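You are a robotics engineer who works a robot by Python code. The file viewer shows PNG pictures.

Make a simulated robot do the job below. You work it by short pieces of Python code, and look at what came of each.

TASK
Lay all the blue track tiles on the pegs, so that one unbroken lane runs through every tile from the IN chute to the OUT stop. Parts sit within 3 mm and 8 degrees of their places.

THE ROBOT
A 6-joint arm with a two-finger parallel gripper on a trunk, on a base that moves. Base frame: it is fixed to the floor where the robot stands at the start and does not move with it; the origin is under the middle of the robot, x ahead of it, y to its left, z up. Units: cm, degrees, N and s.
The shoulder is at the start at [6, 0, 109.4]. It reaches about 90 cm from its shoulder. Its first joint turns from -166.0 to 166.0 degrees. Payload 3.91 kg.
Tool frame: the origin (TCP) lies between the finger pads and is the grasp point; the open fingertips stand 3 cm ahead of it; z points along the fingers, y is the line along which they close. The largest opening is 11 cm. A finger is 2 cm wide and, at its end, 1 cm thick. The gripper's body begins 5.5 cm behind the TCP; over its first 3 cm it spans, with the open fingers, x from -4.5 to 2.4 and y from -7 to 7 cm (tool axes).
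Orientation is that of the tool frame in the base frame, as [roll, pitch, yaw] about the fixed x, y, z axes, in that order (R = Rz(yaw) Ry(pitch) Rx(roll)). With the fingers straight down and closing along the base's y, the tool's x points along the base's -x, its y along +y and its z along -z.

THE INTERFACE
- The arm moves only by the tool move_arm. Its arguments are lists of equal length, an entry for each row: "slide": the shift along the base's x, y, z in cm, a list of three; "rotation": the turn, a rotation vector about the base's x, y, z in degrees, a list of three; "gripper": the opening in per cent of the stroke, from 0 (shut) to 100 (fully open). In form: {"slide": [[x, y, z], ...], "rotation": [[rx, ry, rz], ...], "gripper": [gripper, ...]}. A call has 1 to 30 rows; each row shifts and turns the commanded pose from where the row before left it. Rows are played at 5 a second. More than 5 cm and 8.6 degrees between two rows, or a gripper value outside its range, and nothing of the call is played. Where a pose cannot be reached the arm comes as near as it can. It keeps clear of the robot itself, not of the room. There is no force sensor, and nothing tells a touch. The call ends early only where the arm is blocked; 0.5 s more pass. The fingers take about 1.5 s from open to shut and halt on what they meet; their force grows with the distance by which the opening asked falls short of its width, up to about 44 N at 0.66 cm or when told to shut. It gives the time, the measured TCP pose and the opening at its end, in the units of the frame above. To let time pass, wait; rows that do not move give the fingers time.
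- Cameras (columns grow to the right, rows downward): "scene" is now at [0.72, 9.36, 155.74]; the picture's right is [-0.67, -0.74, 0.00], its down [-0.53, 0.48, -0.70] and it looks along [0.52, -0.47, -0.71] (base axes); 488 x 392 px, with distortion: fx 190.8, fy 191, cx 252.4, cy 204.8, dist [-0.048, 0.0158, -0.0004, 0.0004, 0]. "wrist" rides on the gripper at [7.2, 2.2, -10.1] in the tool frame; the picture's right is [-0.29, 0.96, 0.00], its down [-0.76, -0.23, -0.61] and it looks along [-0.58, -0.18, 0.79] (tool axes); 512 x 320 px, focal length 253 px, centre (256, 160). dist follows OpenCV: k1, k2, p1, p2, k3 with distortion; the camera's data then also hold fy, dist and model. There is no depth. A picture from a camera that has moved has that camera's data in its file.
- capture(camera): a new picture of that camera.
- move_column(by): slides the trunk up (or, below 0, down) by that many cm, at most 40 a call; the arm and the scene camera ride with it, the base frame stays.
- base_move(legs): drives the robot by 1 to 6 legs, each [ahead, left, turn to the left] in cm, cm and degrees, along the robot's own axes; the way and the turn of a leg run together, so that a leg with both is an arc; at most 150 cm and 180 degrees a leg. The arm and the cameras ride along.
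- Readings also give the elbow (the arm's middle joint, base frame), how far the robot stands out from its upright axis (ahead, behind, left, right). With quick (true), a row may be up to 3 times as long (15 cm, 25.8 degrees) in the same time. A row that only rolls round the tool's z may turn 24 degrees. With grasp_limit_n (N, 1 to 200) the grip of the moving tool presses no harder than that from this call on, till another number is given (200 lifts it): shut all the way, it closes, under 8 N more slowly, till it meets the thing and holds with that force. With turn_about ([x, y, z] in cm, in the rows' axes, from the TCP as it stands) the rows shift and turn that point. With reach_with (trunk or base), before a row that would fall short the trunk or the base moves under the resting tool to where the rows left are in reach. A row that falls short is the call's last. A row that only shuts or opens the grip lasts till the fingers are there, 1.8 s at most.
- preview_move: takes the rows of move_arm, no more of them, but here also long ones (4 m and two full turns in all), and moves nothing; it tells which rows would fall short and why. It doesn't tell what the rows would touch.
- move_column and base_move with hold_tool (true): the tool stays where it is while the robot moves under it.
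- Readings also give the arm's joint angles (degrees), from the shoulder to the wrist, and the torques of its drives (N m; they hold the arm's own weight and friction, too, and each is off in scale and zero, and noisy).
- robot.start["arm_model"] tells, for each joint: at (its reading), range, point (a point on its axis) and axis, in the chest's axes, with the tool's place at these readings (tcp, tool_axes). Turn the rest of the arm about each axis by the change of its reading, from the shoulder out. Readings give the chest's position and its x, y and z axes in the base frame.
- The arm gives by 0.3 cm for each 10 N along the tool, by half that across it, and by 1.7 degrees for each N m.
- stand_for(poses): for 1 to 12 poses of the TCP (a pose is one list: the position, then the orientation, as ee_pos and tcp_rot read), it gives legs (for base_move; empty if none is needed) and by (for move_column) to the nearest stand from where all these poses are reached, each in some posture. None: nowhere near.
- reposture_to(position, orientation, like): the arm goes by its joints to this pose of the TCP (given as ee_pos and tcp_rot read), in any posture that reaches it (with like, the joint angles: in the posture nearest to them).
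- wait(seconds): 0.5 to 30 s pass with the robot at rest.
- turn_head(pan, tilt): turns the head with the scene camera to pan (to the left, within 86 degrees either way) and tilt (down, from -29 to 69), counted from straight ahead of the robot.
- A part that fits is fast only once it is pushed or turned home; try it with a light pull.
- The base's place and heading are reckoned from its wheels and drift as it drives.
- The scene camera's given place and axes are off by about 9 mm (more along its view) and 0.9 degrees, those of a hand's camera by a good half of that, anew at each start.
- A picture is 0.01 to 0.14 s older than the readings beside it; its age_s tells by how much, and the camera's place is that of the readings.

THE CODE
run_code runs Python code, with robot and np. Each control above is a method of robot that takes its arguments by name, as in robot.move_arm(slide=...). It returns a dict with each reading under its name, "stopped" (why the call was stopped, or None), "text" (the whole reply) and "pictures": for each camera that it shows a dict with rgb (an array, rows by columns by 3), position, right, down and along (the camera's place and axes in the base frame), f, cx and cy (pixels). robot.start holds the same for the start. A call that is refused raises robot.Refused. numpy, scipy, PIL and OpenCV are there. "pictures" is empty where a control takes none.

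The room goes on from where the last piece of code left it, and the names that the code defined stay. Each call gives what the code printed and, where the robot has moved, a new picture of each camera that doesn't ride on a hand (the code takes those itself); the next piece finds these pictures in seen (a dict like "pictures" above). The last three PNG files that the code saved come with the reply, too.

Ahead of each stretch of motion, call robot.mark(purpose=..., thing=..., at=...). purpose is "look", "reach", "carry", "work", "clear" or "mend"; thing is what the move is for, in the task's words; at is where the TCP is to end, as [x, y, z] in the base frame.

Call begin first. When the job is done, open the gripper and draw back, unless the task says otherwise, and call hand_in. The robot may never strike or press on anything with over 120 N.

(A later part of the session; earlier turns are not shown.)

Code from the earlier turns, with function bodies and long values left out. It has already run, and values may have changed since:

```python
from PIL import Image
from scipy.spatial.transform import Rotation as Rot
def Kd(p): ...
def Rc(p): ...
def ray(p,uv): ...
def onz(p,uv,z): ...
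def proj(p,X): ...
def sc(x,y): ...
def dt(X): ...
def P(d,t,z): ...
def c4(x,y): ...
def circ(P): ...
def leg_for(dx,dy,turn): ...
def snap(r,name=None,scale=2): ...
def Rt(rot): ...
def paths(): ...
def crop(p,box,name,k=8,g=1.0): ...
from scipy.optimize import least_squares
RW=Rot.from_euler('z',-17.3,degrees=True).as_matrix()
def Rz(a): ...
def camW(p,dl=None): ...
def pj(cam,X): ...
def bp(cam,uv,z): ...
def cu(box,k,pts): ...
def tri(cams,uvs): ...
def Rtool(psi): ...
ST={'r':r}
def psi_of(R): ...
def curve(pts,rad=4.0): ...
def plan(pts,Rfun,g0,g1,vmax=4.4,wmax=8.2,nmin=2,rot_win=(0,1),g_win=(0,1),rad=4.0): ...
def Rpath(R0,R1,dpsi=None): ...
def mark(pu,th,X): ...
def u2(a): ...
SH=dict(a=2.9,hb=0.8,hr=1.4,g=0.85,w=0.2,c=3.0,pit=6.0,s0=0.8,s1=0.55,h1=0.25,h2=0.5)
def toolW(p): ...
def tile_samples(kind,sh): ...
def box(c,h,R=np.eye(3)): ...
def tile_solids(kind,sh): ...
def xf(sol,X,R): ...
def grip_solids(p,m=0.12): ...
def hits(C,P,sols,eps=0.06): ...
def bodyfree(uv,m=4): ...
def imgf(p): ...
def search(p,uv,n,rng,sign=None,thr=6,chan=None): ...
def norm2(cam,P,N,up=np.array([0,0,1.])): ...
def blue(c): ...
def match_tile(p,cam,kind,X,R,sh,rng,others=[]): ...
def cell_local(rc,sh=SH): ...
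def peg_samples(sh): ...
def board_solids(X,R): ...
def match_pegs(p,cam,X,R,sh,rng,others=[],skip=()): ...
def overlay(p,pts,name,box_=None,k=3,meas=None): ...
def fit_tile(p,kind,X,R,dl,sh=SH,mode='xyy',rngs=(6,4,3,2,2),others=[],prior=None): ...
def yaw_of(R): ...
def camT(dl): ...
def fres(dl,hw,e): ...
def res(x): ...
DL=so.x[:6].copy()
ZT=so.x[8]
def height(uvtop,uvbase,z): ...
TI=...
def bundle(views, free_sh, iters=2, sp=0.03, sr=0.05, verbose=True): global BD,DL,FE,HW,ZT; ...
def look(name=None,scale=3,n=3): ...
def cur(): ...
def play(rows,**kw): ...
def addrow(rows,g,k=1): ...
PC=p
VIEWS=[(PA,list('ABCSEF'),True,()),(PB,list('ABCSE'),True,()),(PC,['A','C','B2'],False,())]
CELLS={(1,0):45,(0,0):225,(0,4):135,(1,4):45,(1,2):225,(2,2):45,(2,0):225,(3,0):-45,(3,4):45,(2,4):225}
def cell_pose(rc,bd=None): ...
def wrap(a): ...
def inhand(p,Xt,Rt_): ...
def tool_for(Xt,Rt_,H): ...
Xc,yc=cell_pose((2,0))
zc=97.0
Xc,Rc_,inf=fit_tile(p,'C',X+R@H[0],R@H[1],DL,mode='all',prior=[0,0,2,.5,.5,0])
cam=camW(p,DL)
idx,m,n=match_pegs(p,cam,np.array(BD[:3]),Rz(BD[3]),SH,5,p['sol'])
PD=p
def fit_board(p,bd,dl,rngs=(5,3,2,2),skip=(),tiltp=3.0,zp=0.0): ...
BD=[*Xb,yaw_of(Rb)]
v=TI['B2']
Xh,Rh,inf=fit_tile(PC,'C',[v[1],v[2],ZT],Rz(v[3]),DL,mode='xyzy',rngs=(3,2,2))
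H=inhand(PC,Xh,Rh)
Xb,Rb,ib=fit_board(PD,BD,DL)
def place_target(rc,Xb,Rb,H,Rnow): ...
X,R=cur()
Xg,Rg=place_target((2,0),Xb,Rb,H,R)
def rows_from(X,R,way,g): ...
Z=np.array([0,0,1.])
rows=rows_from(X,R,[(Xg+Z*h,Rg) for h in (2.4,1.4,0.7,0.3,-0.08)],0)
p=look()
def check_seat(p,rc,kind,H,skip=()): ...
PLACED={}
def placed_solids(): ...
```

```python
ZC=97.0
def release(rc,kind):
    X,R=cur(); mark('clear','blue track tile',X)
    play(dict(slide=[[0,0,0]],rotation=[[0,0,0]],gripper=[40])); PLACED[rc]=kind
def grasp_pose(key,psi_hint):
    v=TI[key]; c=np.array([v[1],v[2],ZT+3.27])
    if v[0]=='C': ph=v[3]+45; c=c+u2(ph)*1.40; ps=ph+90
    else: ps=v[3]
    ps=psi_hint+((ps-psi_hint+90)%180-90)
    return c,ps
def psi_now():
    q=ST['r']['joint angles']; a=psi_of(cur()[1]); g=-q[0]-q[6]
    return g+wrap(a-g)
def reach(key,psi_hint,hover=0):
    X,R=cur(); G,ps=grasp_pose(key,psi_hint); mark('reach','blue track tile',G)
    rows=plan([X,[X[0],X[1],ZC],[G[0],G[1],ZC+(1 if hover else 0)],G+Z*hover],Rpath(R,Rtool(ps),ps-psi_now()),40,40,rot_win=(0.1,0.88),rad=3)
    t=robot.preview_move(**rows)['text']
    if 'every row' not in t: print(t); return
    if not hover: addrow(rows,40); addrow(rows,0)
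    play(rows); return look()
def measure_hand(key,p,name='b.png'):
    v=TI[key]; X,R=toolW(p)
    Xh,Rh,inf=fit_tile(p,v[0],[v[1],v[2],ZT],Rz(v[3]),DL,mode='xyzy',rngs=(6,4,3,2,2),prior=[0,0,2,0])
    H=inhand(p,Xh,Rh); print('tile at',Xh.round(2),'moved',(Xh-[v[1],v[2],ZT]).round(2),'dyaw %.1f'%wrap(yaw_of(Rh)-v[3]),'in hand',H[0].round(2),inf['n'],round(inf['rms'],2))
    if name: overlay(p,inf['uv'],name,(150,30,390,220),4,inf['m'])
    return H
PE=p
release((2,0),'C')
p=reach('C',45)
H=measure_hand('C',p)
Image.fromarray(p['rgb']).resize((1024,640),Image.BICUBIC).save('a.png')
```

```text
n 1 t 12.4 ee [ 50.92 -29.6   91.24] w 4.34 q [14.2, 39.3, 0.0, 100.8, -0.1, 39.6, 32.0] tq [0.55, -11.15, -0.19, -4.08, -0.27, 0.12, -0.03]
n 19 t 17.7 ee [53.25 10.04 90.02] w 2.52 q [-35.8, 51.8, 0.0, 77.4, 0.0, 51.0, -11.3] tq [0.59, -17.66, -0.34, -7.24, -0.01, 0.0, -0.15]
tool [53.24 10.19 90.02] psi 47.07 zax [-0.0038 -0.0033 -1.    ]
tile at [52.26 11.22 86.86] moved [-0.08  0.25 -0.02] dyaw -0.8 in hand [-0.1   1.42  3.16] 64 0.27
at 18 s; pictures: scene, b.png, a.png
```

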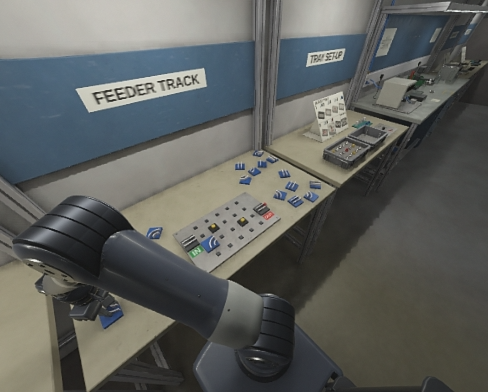

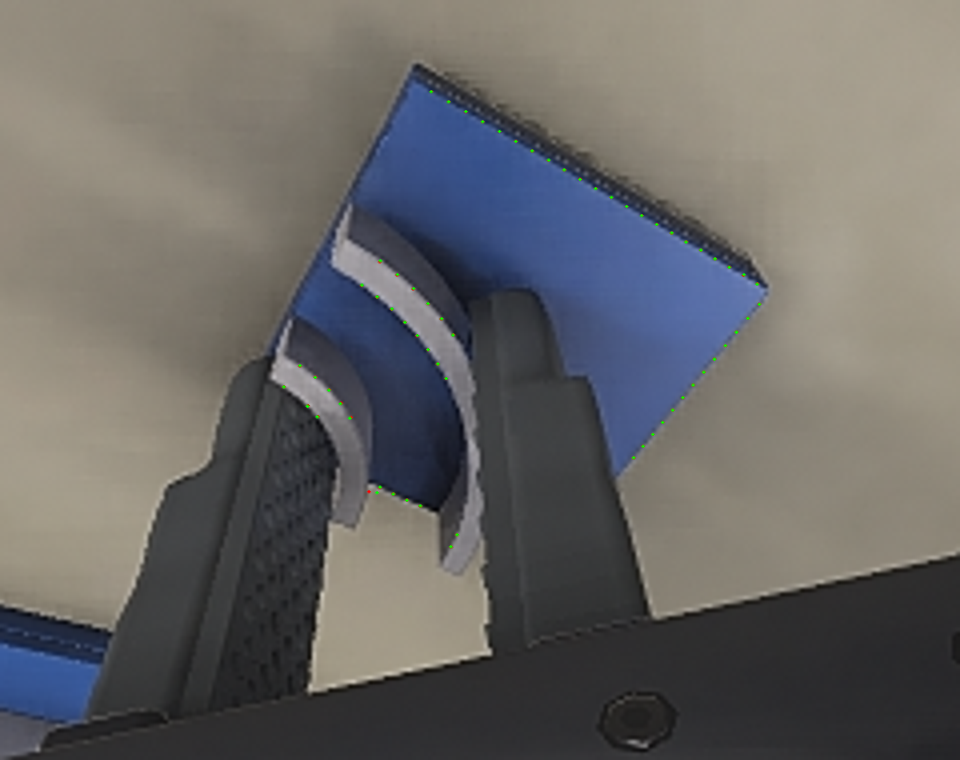

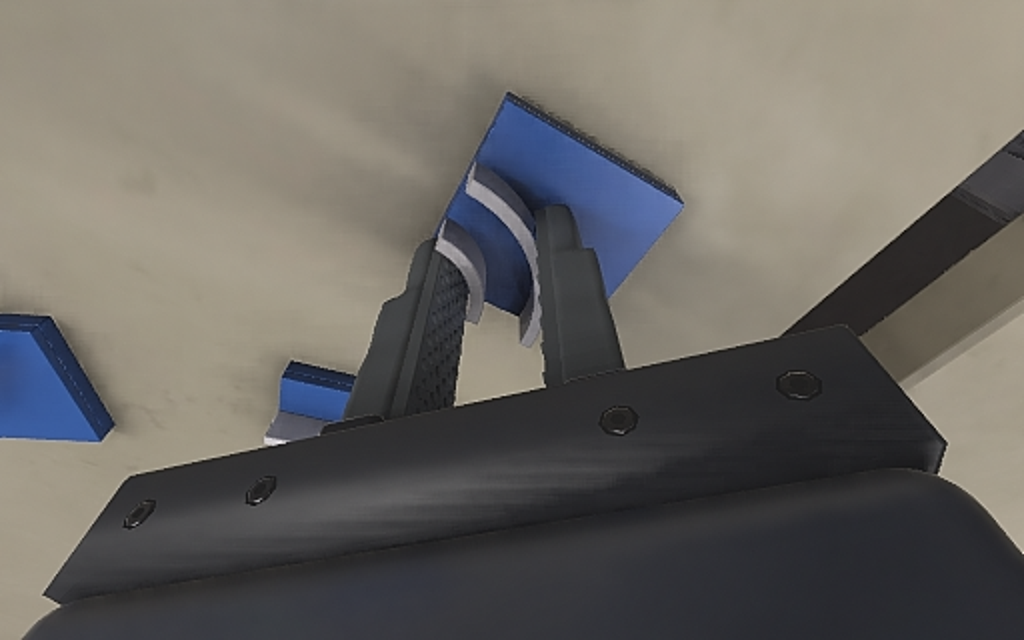

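```python
def neighbours(rc):
    occ=set(PLACED)|{(1,-1),(2,5)}; b=np.zeros(3)
    for dr,dc in [(1,0),(-1,0),(0,1),(0,-1)]:
        if (rc[0]+dr,rc[1]+dc) in occ: b+=np.array([dr,dc,0.])
    return b      # points away from the neighbours, board axes
HOV=2.9
def carry(rc,H,psi_hint,zc=None):
    zc=zc or ZC
    X,R=cur(); Xb,Rb=np.array(BD[:3]),Rz(BD[3])
    Xg,Rg=place_target(rc,Xb,Rb,H,Rz(psi_hint-psi_now())@R)
    ps=psi_hint+wrap(psi_of(Rg)-psi_hint)
    mark('carry','blue track tile',Xg)
    Xh=Xg+Z*HOV+Rb@neighbours(rc)*0.12
    rows=plan([X,[X[0],X[1],zc],[Xh[0],Xh[1],zc],Xh],Rpath(R,Rg,ps-psi_now()),0,0,rot_win=(0.1,0.93),rad=3)
    t=robot.preview_move(**rows)['text']
    if 'every row' not in t: print(t); return
    play(rows); return look()
def measure_hover(p,rc,kind,H):
    X,R=toolW(p)
    Xc,Rc_,inf=fit_tile(p,kind,X+R@H[0],R@H[1],DL,mode='all',rngs=(3,2,1.5,1.5),prior=[0,0,3,1,1,0])
    H2=inhand(p,Xc,Rc_)
    print('in hand now',H2[0].round(2),'change',(H2[0]-H[0]).round(2),Rot.from_matrix(H2[1]@H[1].T).as_rotvec(degrees=True).round(2),inf['n'],round(inf['rms'],2))
    p['sol']=xf(tile_solids(kind,SH),Xc,Rc_)+placed_solids()
    Xb,Rb,ib=fit_board(p,BD,DL,skip=tuple(PLACED))
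    print('board',ib['x'].round(2),'sd',ib['sd'].round(2),ib['n'],round(ib['rms'],2))
    al=[inf['uv'],ib['uv']];me=[inf['m'],ib['m']]
    for q,kd in PLACED.items():
        Xq=Xb+Rb@(cell_local(q)+[0,0,SH['hb']]); Rq=Rb@Rz(CELLS[q]-45 if q in CELLS else 90)
        oth=xf(tile_solids(kind,SH),Xc,Rc_)+board_solids(Xb,Rb)+[s_ for q2,k2 in PLACED.items() if q2!=q for s_ in xf(tile_solids(k2,SH),cell_pose(q2)[0],Rz(cell_pose(q2)[1]))]
        X2,R2,i2=fit_tile(p,kd,Xq,Rq,DL,mode='xyy',rngs=(3,2,2),others=oth,prior=[1,1,.2])
        if i2['n']>=25:
            print('  placed',q,(Rb.T@(X2-Xq)).round(2)[:2],'yaw %.1f'%wrap(yaw_of(R2)-yaw_of(Rq)),i2['n'],round(i2['rms'],2)); al.append(i2['uv']); me.append(i2['m'])
    overlay(p,np.vstack(al),'a.png',None,3,np.vstack(me))
    Xg,Rg=place_target(rc,Xb,Rb,H2,R); print('corr',(Xg-X).round(2),Rot.from_matrix(Rg@R.T).as_rotvec(degrees=True).round(2))
    return H2,Xb,Rb
p=carry((1,0),H,134)
H2,Xb,Rb=measure_hover(p,(1,0),'C',H)
```

```text
n 16 t 21.4 ee [ 59.38 -28.08  94.06] w 2.54 q [10.0, 44.3, 0.0, 83.4, -0.4, 52.3, -144.9] tq [0.38, -16.63, -0.45, -7.26, -0.05, 0.0, -0.04]
tool [ 59.39 -28.04  93.99] psi 135.20 zax [-0.0029 -0.0039 -1.    ]
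in hand now [-0.08  1.41  3.15] change [ 0.02 -0.02 -0.01] [-0.09  0.09  0.37] 84 0.33
board [-0.01  0.03  0.06  0.02  0.06  0.04] sd [0.01 0.01 0.02 0.1  0.09 0.04] 41 0.08
  placed (2, 0) [-0.04 -0.03] yaw -0.2 80 0.12
corr [-0.38  0.32 -2.73] [ 0.14 -0.29  0.43]
at 21 s; pictures: scene, a.png
```

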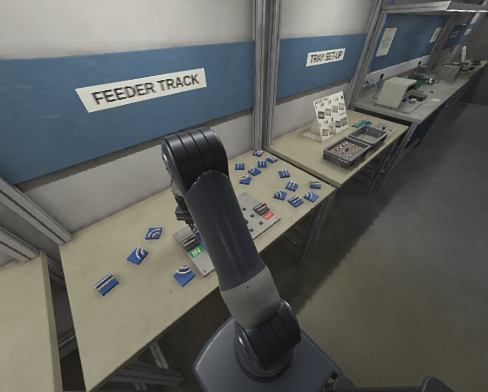

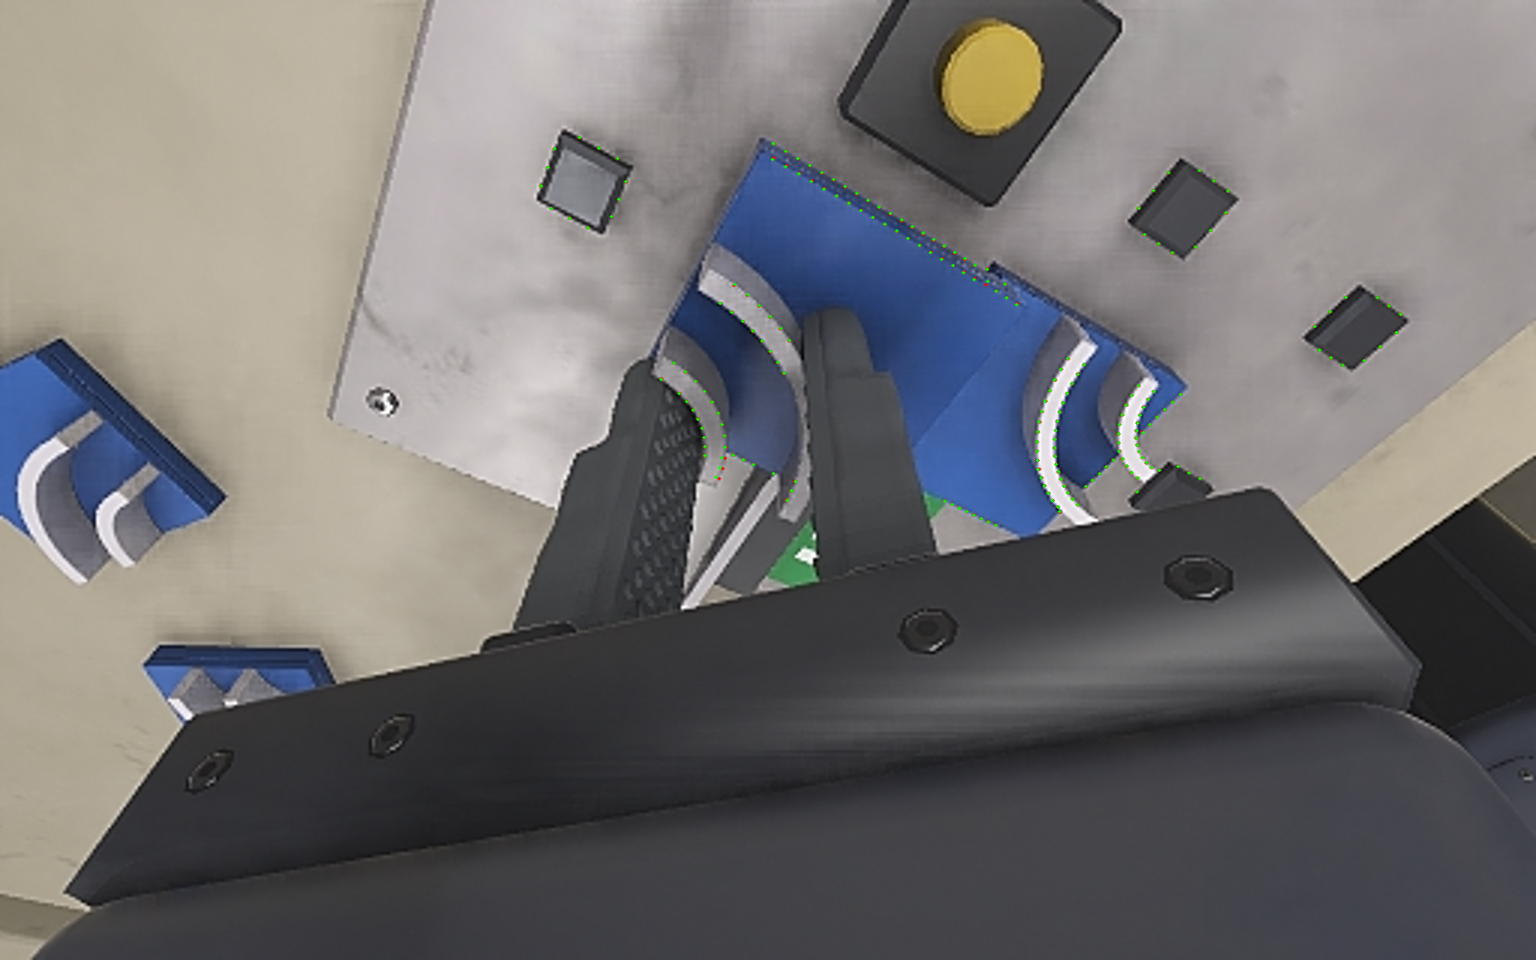

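```python
def meanH(H,H2,w=0.5):
    rv=Rot.from_matrix(H2[1]@H[1].T).as_rotvec()
    return H[0]*(1-w)+H2[0]*w,Rot.from_rotvec(rv*w).as_matrix()@H[1]
def lower(rc,kind,H,Xb,Rb):
    X,R=cur(); Xg,Rg=place_target(rc,Xb,Rb,H,R); b=Rb@neighbours(rc)
    mark('carry','blue track tile',Xg)
    h0=(X-Xg)[2]
    rows=rows_from(X,R,[(Xg+Z*h+b*k,Rg) for h,k in ((min(h0-0.15,2.6),.12),(1.6,.12),(0.8,.11),(0.35,.03),(-0.07,0))],0)
    play(rows); p=look(); return check_seat(p,rc,kind,H)
def refit(key,p,rngs=(5,3,2,2)):
    v=TI[key]; Xh,Rh,inf=fit_tile(p,v[0],[v[1],v[2],ZT],Rz(v[3]),DL,rngs=rngs,others=p.get('sol',[]))
    print(key,'->',Xh.round(2),round(yaw_of(Rh),1),'was',np.round(v[1:],2),inf['n'],round(inf['rms'],2)); return Xh,Rh,inf
PF=p
Xh,Rh,inf=refit('F',PF)
if inf['n']>50 and inf['rms']<0.4: TI['F'][1:]=[Xh[0],Xh[1],yaw_of(Rh)]
refit('E',PF)
Hm=meanH(H,H2,0.4)
lower((1,0),'C',Hm,Xb,Rb)
```

```text
F -> [ 74.83 -13.57  86.88] 139.7 was [ 74.8  -13.69 138.01] 114 0.15
E -> [68.34 -3.74 86.88] -153.9 was [  68.3    -3.81 -153.64] 55 0.11
n 5 t 23.4 ee [ 58.96 -27.79  91.28] w 2.54 q [9.7, 46.6, 0.0, 85.3, -0.4, 47.7, -144.6] tq [0.07, -16.2, -0.43, -4.52, 0.09, 1.19, -0.07]
tool [ 59.   -27.61  91.34] psi 135.19 zax [ 0.0032 -0.0063 -1.    ]
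tile in hand [-0.07  1.41  3.15] 77 0.2 | board [ 0.02  0.12  0.14 -0.01  0.06 -0.  ] 36 0.08 | seat err [-0.04  0.01  0.01] yaw -0.14
at 23 s; pictures: scene, a.png
```

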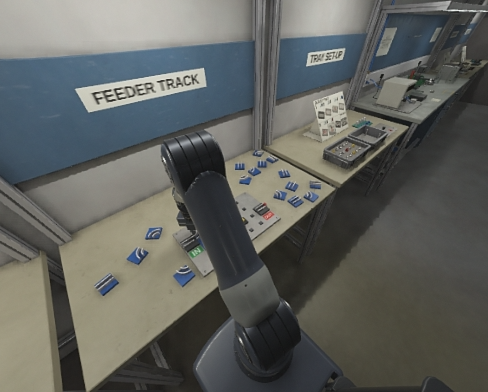

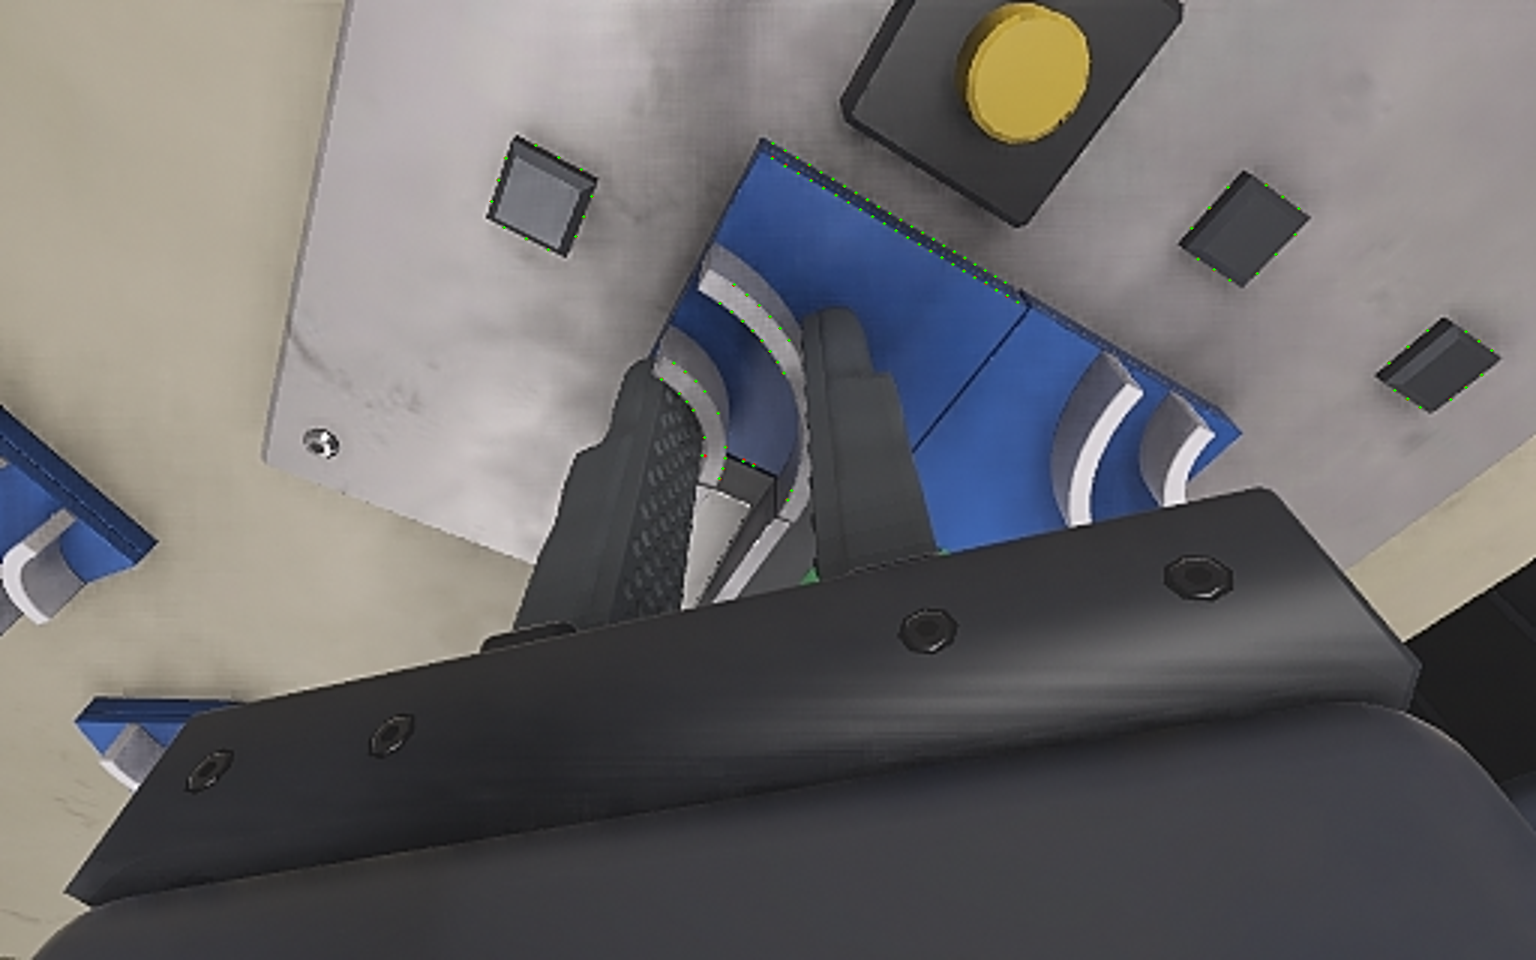

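```python
def held_ok(key,H):
    w=ST['r']['width']; kind=TI[key][0]
    ok=(2.35<w<2.7) if kind=='C' else (2.05<w<2.4)
    if not ok: print('unexpected width',w)
    return ok
release((1,0),'C')
p=reach('F',95)
H=measure_hand('F',p)
if held_ok('F',H):
    p=carry((0,0),H,134)
    H2,Xb,Rb=measure_hover(p,(0,0),'C',H)
```

```text
n 1 t 25.0 ee [ 59.01 -27.6   91.24] w 4.48 q [9.5, 46.6, 0.0, 85.4, -0.5, 47.6, -144.5] tq [1.22, -16.07, -0.45, -7.3, -0.08, 0.15, -0.17]
n 12 t 28.9 ee [ 73.53 -13.64  90.17] w 2.58 q [-5.6, 66.0, 0.0, 47.4, 0.1, 66.5, -89.0] tq [0.67, -20.98, -0.59, -9.62, -0.19, 0.15, -0.06]
tool [ 73.53 -13.5   90.09] psi 94.64 zax [-0.0013  0.002  -1.    ]
tile at [ 74.93 -13.57  86.9 ] moved [ 0.1  -0.01  0.02] dyaw -2.1 in hand [ 0.19 -1.4   3.19] 110 0.14
n 9 t 31.1 ee [ 62.95 -29.99  94.32] w 2.56 q [11.4, 48.7, 0.0, 74.6, 0.0, 56.8, -147.7] tq [0.45, -18.04, -0.44, -7.96, -0.1, -0.08, -0.03]
tool [ 62.78 -29.76  94.04] psi 136.22 zax [-0.0028  0.0019 -1.    ]
in hand now [ 0.18 -1.41  3.21] change [-0.02 -0.01  0.02] [-0.    0.04  0.06] 96 0.18
board [-0.11  0.11  0.02  0.05  0.07  0.03] sd [0.01 0.01 0.03 0.1  0.1  0.04] 48 0.08
  placed (2, 0) [-0.06 -0.03] yaw 0.1 59 0.22
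  placed (1, 0) [-0.05  0.02] yaw 0.4 48 0.1
corr [ 0.    0.17 -2.76] [0.01 0.07 0.04]
at 31 s; pictures: scene, b.png, a.png
```

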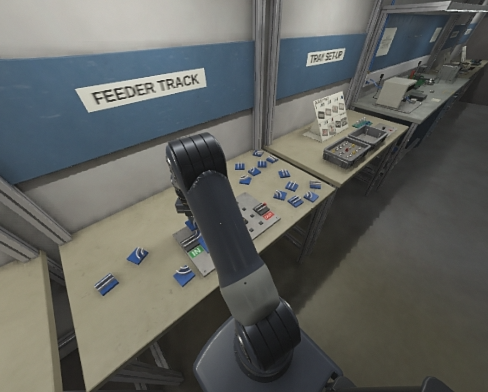

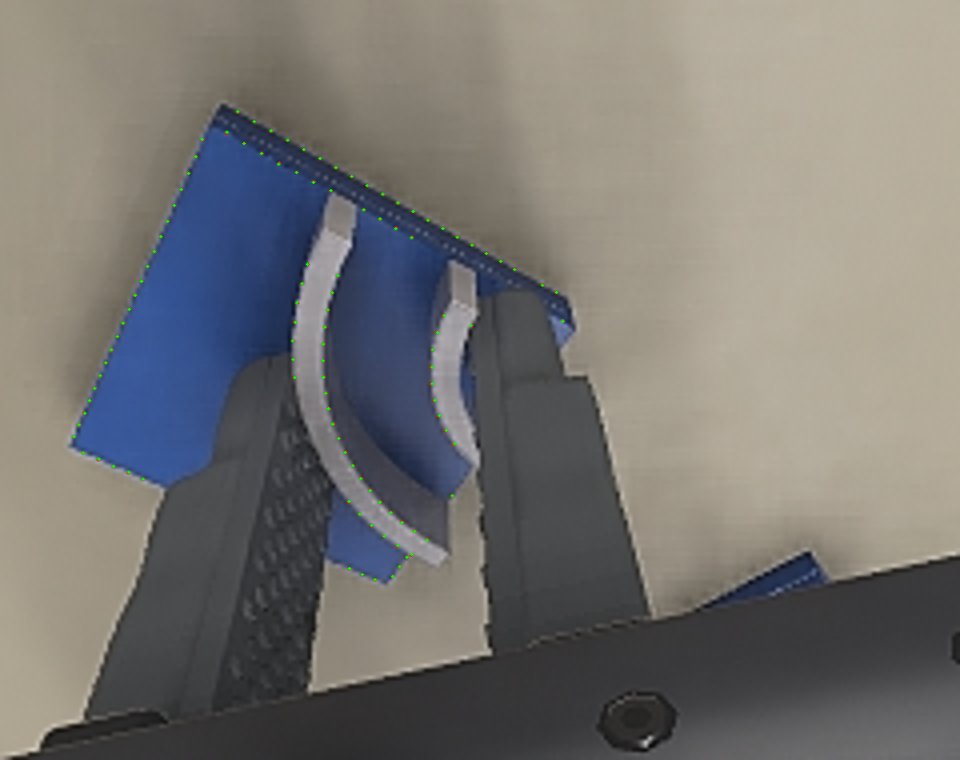

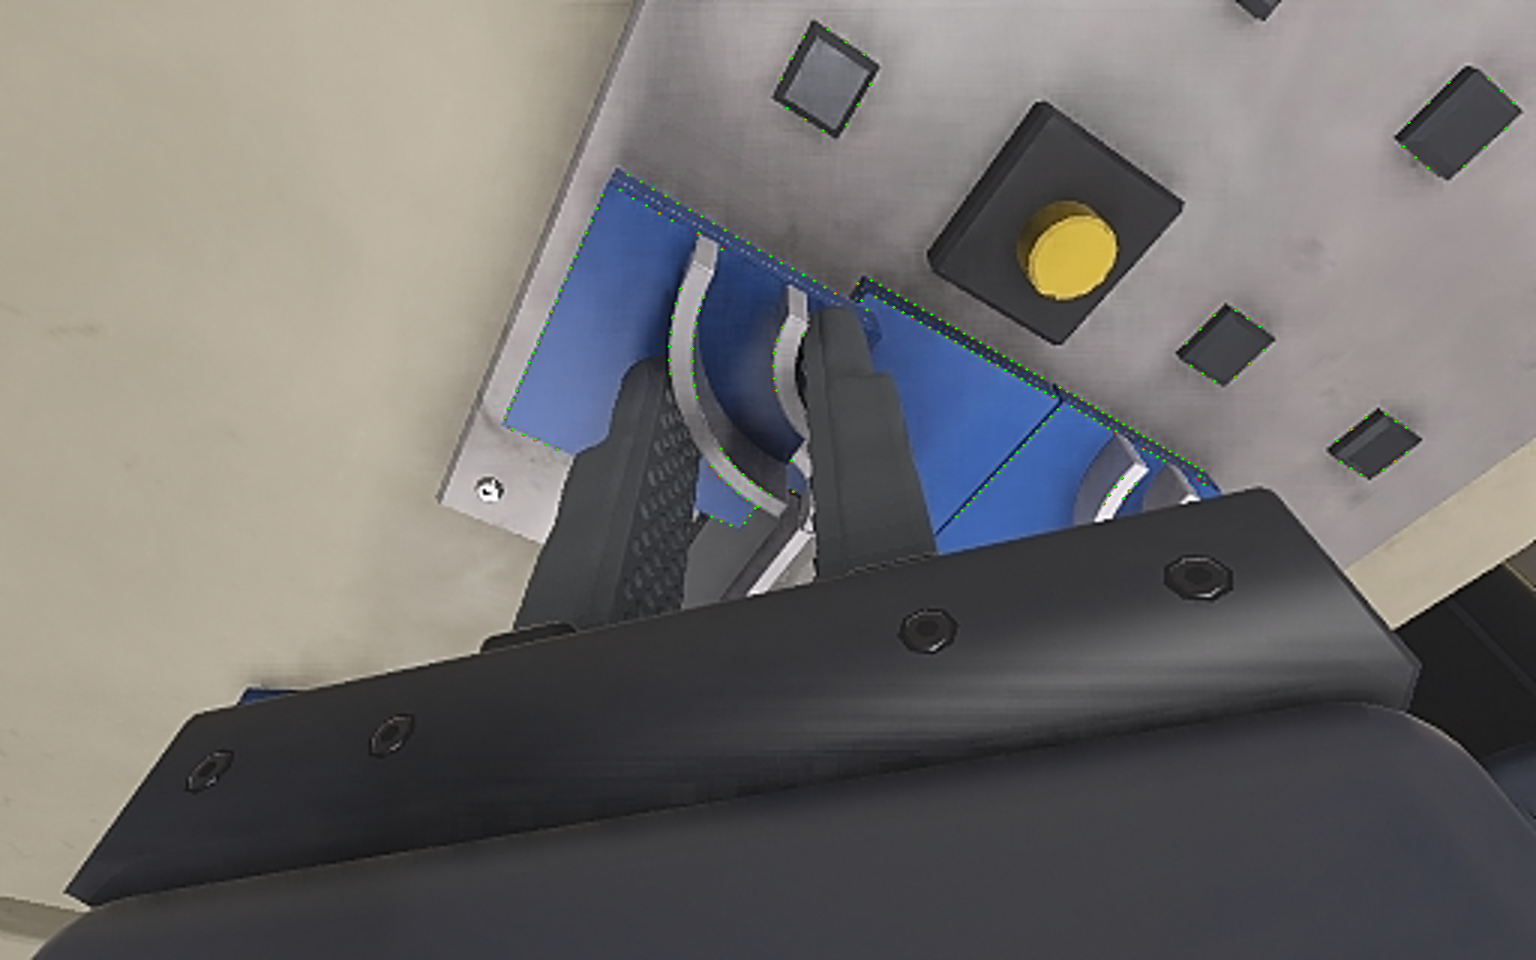

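```python
def seated(e,ey): 
    ok=abs(e[0])<0.13 and abs(e[1])<0.13 and e[2]<0.12 and abs(ey)<2
    if not ok: print('NOT SEATED?')
    return ok
def step(rc,kind,key,psi_pick,rc2,psi_place):
    global H,H2,Xb,Rb,p
    e,ey=lower(rc,kind,meanH(H,H2,0.4),Xb,Rb)
    Image.open('a.png').resize((1024,640)).save('c.png')
    if not seated(e,ey): return
    release(rc,kind)
    p=reach(key,psi_pick)
    if p is None: return
    H=measure_hand(key,p)
    if held_ok(key,H):
        p=carry(rc2,H,psi_place)
        if p is None: return
        H2,Xb,Rb=measure_hover(p,rc2,TI[key][0],H)
step((0,0),'C','S',102,(2,1),89)
```

```text
n 5 t 32.4 ee [ 62.77 -29.71  91.47] w 2.56 q [11.3, 51.6, 0.0, 75.1, 0.1, 53.4, -147.5] tq [0.32, -16.19, -0.47, -7.92, -0.19, -0.2, -0.01]
tool [ 62.93 -29.67  91.29] psi 136.24 zax [-0.0023  0.0016 -1.    ]
tile in hand [ 0.2  -1.39  3.18] 104 0.14 | board [0.02 0.04 0.07 0.01 0.08 0.08] 39 0.08 | seat err [ 0.03 -0.03 -0.01] yaw -0.09
n 1 t 33.2 ee [ 62.87 -29.69  91.33] w 4.44 q [11.1, 51.7, 0.0, 75.0, 0.0, 53.4, -147.3] tq [0.51, -17.91, -0.52, -7.52, -0.05, 0.03, -0.09]
n 16 t 37.8 ee [64.32  9.17 90.14] w 2.24 q [-28.8, 63.0, 0.0, 53.8, -0.1, 63.1, -73.1] tq [0.41, -19.87, -0.35, -9.16, 0.04, 0.11, -0.12]
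tool [64.43  9.3  90.05] psi 101.96 zax [ 0.     -0.0015 -1.    ]
tile at [64.42  9.25 86.86] moved [ 0.1   0.05 -0.02] dyaw 0.4 in hand [0.04 0.02 3.18] 127 0.19
n 15 t 41.1 ee [ 51.67 -34.87  94.43] w 2.24 q [20.8, 37.5, 0.0, 95.5, -0.2, 46.8, -109.8] tq [0.2, -14.64, -0.47, -6.6, -0.13, 0.0, -0.03]
tool [ 51.72 -34.7   94.37] psi 89.11 zax [ 0.002  -0.0024 -1.    ]
in hand now [0.03 0.01 3.18] change [-0.02 -0.   -0.  ] [0.   0.31 0.14] 113 0.18
board [0.01 0.08 0.06 0.06 0.02 0.02] sd [0.01 0.01 0.01 0.09 0.06 0.03] 68 0.09
  placed (1, 0) [-0.    0.03] yaw 0.3 25 0.07
  placed (0, 0) [ 0.05 -0.02] yaw 0.1 122 0.13
corr [ 0.2   0.16 -3.08] [ 0.42  0.15 -0.09]
at 41 s; pictures: scene, c.png, b.png, a.png
```

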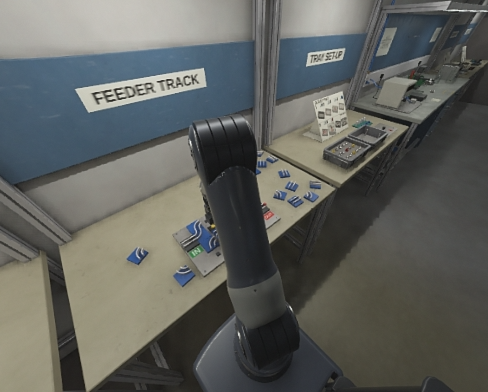

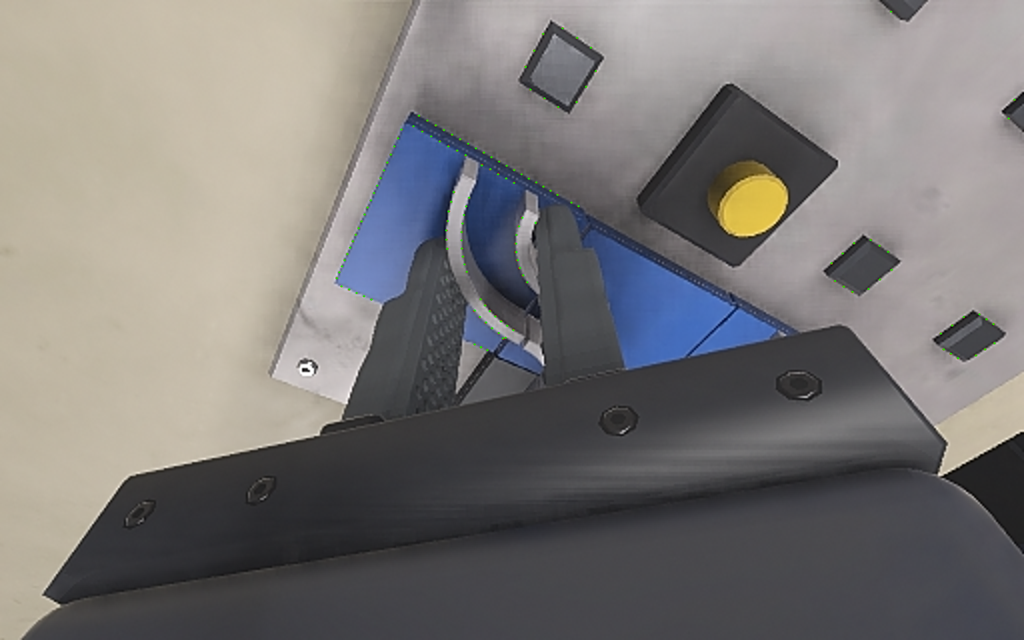

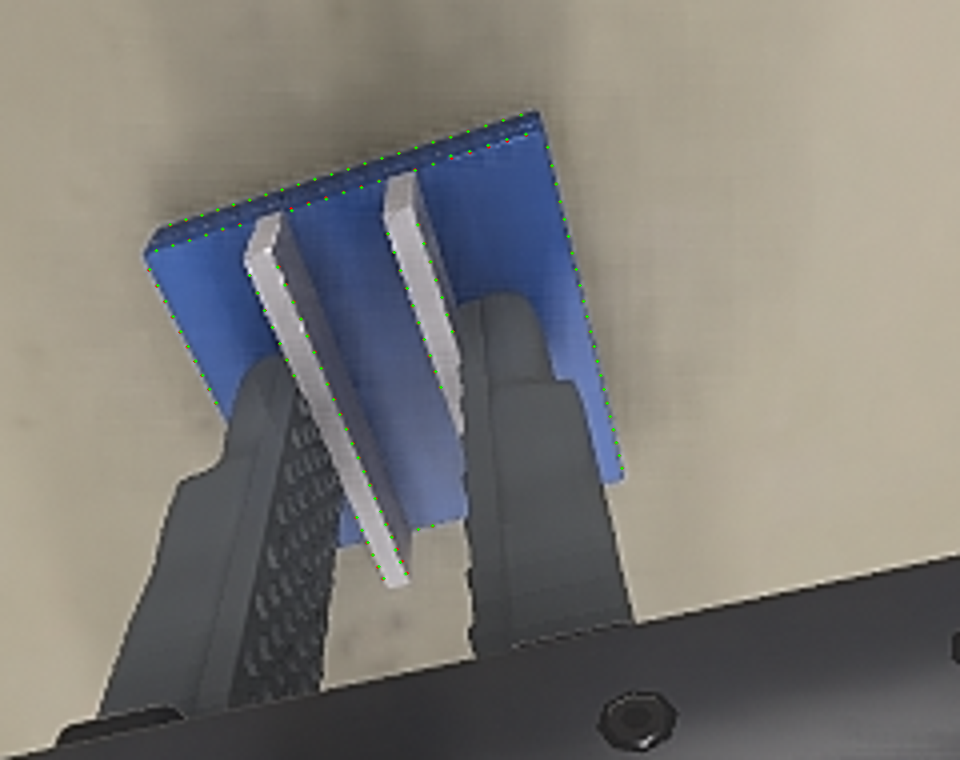

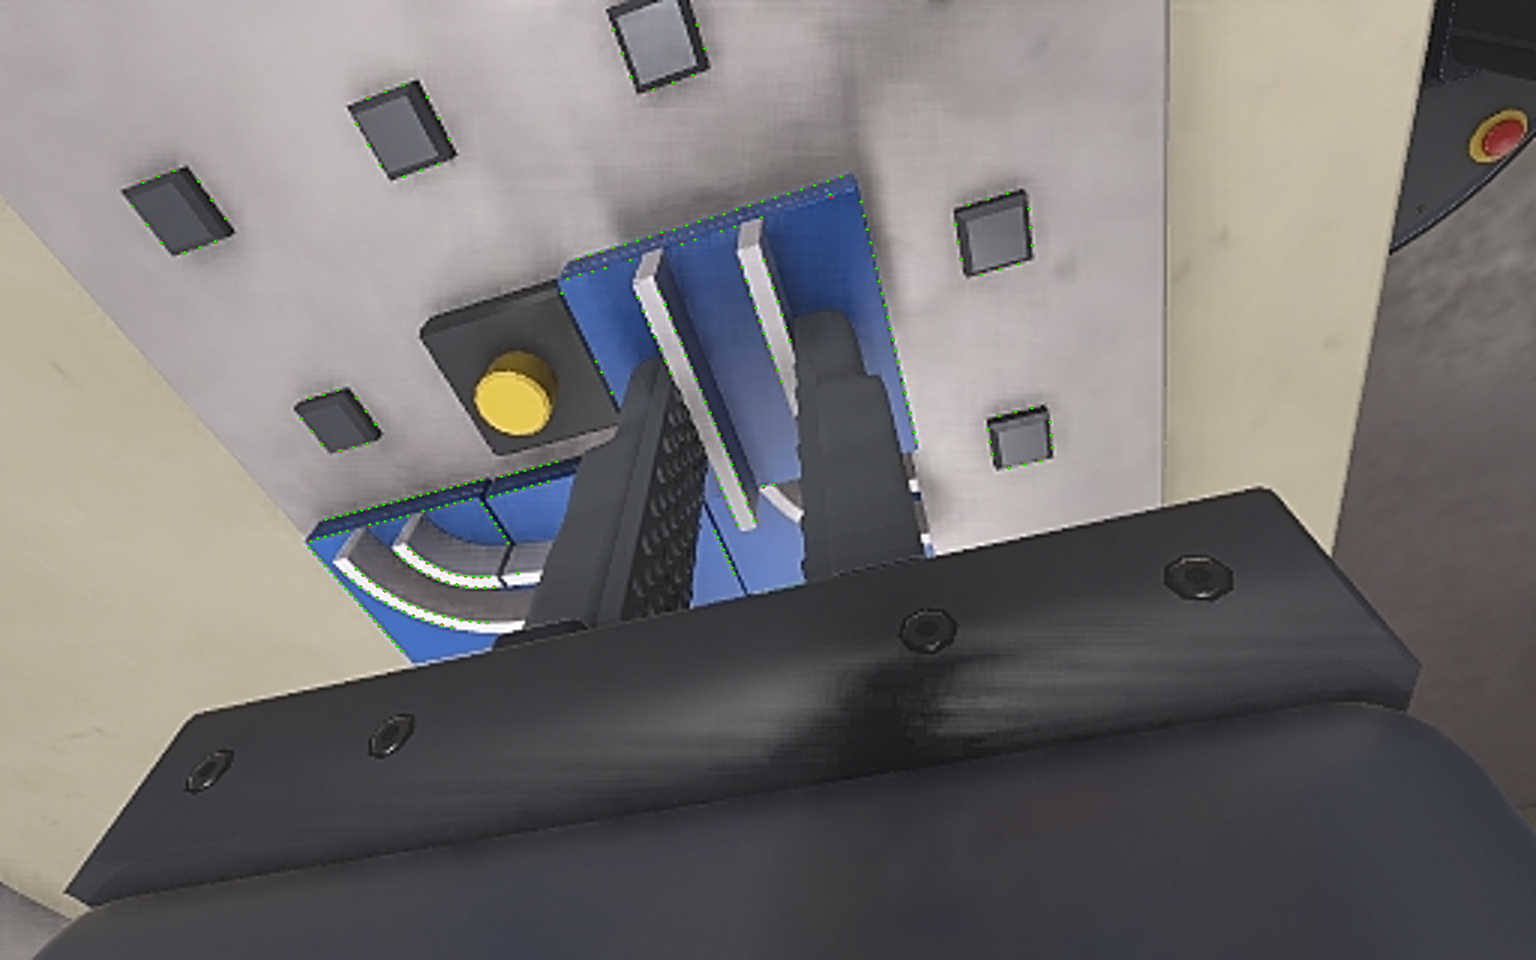

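```python
PG=p
step((2,1),'S','A',51,(3,0),44)
```

```text
n 5 t 42.3 ee [ 51.98 -34.58  91.43] w 2.24 q [20.6, 41.8, 0.0, 95.3, 0.0, 43.1, -109.2] tq [0.66, -11.35, -0.58, -5.86, 0.21, -0.8, -0.14]
tool [ 51.9  -34.61  91.23] psi 88.64 zax [-0.006   0.0019 -1.    ]
tile in hand [0.05 0.02 3.17] 125 0.15 | board [-0.07  0.01 -0.02  0.04 -0.01  0.05] 65 0.09 | seat err [ 0.04 -0.04  0.03] yaw -0.25
n 1 t 43.1 ee [ 51.91 -34.74  91.14] w 4.41 q [20.6, 41.9, 0.0, 95.4, 0.0, 42.7, -109.2] tq [0.2, -12.83, -0.57, -5.69, 0.01, -0.09, -0.13]
n 12 t 47.1 ee [ 48.76 -14.84  89.94] w 2.55 q [-7.6, 38.3, 0.0, 106.8, -0.3, 34.8, -43.4] tq [1.31, -12.27, -0.56, -3.79, -0.19, 0.06, -0.09]
tool [ 48.71 -14.65  89.94] psi 51.39 zax [ 0.0039 -0.0038 -1.    ]
tile at [ 47.67 -13.71  86.84] moved [ 0.    0.12 -0.04] dyaw -0.9 in hand [-0.09  1.42  3.09] 64 0.09
n 8 t 49.1 ee [ 46.7  -29.68  94.16] w 2.56 q [16.1, 31.1, 0.0, 108.0, 0.0, 40.8, -61.3] tq [0.15, -11.69, -0.46, -6.23, -0.14, 0.09, -0.04]
tool [ 46.74 -29.7   94.16] psi 45.25 zax [ 1.7e-03 -4.0e-04 -1.0e+00]
in hand now [-0.12  1.42  3.14] change [-0.03 -0.    0.05] [ 0.16 -0.11 -0.11] 56 0.09
board [-0.01 -0.02  0.03  0.03 -0.    0.06] sd [0.01 0.01 0.03 0.09 0.06 0.03] 66 0.09
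  placed (2, 1) [ 0.04 -0.04] yaw -0.2 134 0.08
corr [ 0.16  0.08 -2.95] [-0.15  0.09  0.01]
at 49 s; pictures: scene, c.png, b.png, a.png
```

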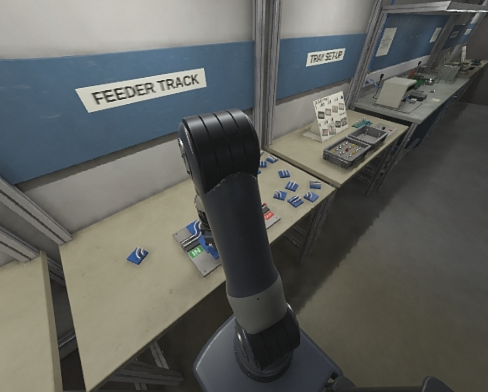

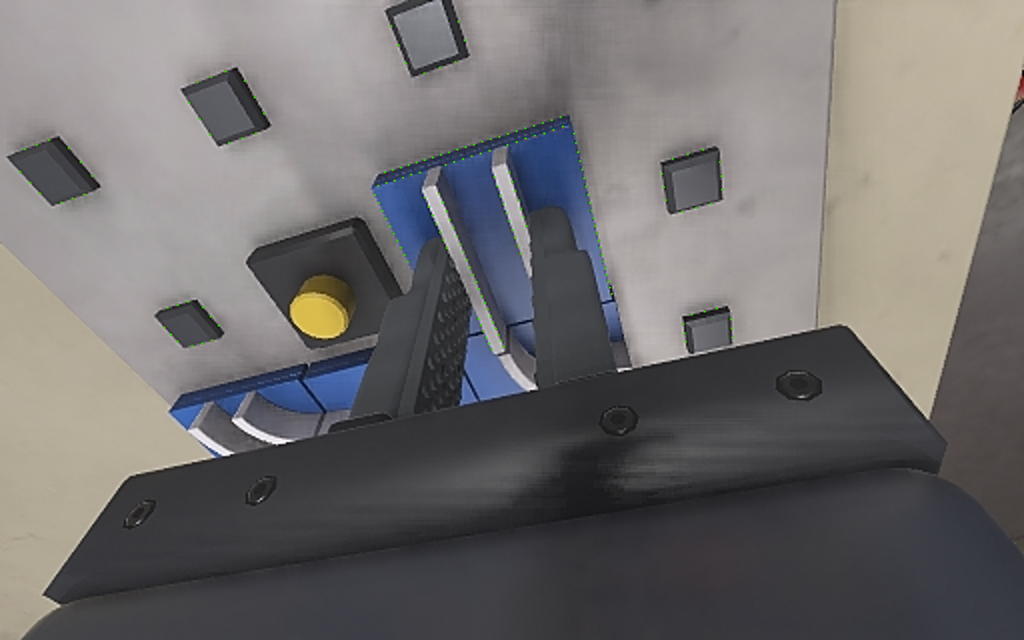

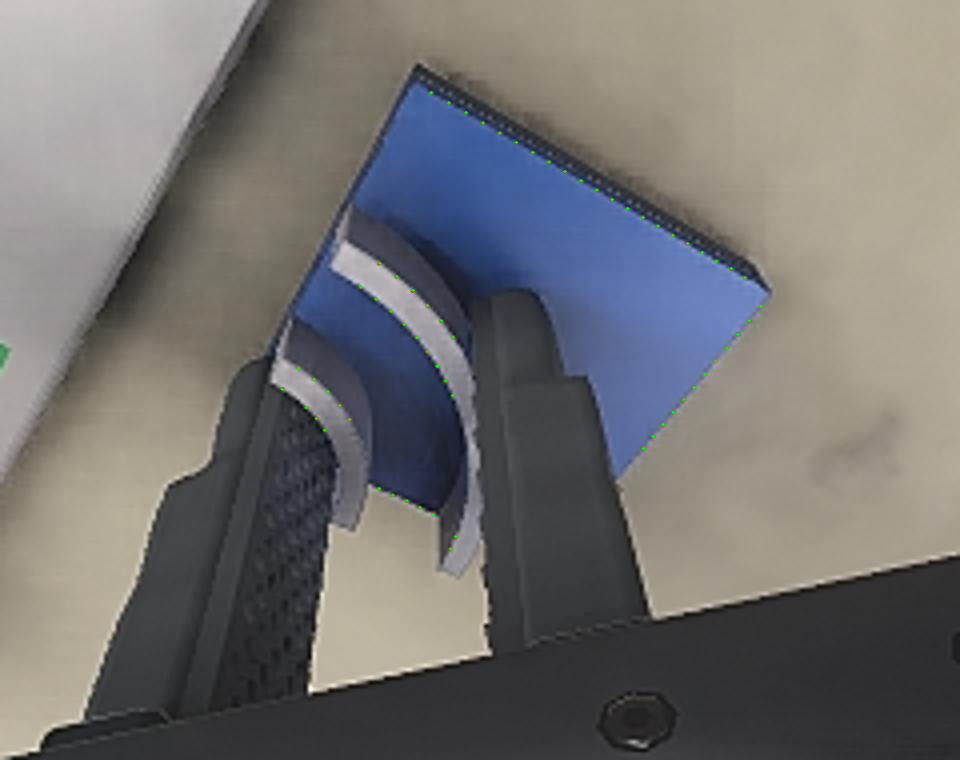

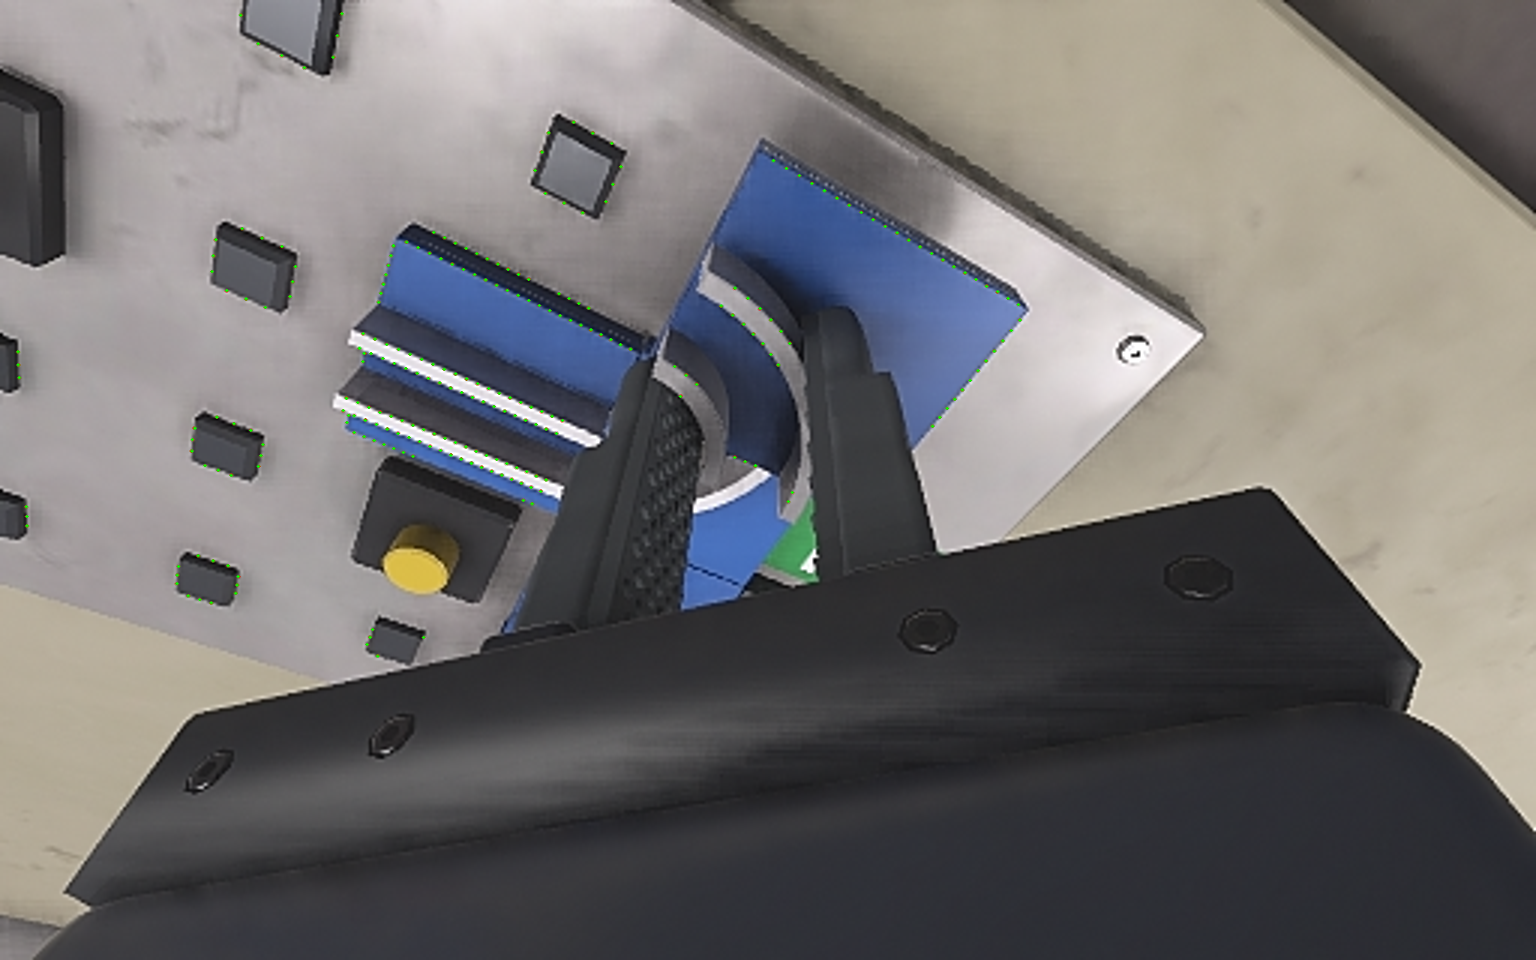

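```python
SCN=[]
_reach=reach
def reach(key,psi_hint,hover=0):
    p=_reach(key,psi_hint,hover)
    qs=[robot.capture(camera='scene')['pictures']['scene'] for _ in range(6)]
    q=dict(qs[-1]); q['rgb']=np.round(np.mean([a['rgb'] for a in qs],0)).astype(np.uint8); SCN.append(q)
    return p
step((3,0),'C','E',-19,(1,2),-46)
```

```text
n 5 t 50.4 ee [ 46.95 -29.66  91.22] w 2.56 q [15.7, 35.7, 0.0, 108.4, -0.4, 35.5, -60.7] tq [-0.19, -11.28, -0.56, -4.31, -0.07, -0.32, 0.06]
tool [ 46.97 -29.58  91.1 ] psi 45.32 zax [ 0.0076 -0.0059 -1.    ]
tile in hand [-0.07  1.42  3.06] 67 0.14 | board [-0.01  0.01  0.    0.03 -0.07  0.08] 55 0.1 | seat err [ 0.06 -0.03 -0.03] yaw -0.07
n 1 t 50.9 ee [ 46.99 -29.81  91.18] w 4.34 q [15.9, 35.8, 0.0, 108.1, -0.4, 35.6, -60.9] tq [-0.48, -10.43, -0.39, -1.31, 0.2, 0.87, 0.01]
n 15 t 55.3 ee [68.   -5.15 90.09] w 2.56 q [-14.4, 60.2, 0.0, 59.5, 0.2, 60.4, 33.1] tq [0.13, -19.51, -0.48, -8.72, -0.05, 0.08, -0.05]
tool [68.04 -5.22 90.14] psi -18.67 zax [-2.3e-03  2.0e-04 -1.0e+00]
tile at [68.45 -3.86 86.89] moved [ 0.15 -0.05  0.01] dyaw 0.4 in hand [0.04 1.42 3.24] 79 0.23
n 13 t 58.4 ee [ 56.59 -41.73  94.1 ] w 2.56 q [26.4, 46.2, 0.0, 79.3, 0.1, 54.7, 19.7] tq [0.28, -17.27, -0.68, -7.88, 0.03, 0.1, -0.05]
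tool [ 56.63 -41.79  94.19] psi -46.08 zax [-0.0046  0.0011 -1.    ]
in hand now [0.03 1.41 3.27] change [-0.01 -0.01  0.03] [-0.13 -0.17  0.07] 87 0.26
board [-0.05  0.02  0.14 -0.09 -0.03  0.09] sd [0.01 0.   0.01 0.07 0.07 0.03] 79 0.1
  placed (0, 0) [ 0.04 -0.02] yaw -0.1 38 0.2
corr [ 0.14  0.1  -2.73] [-0.06  0.02 -0.06]
at 58 s; pictures: scene, c.png, b.png, a.png
```

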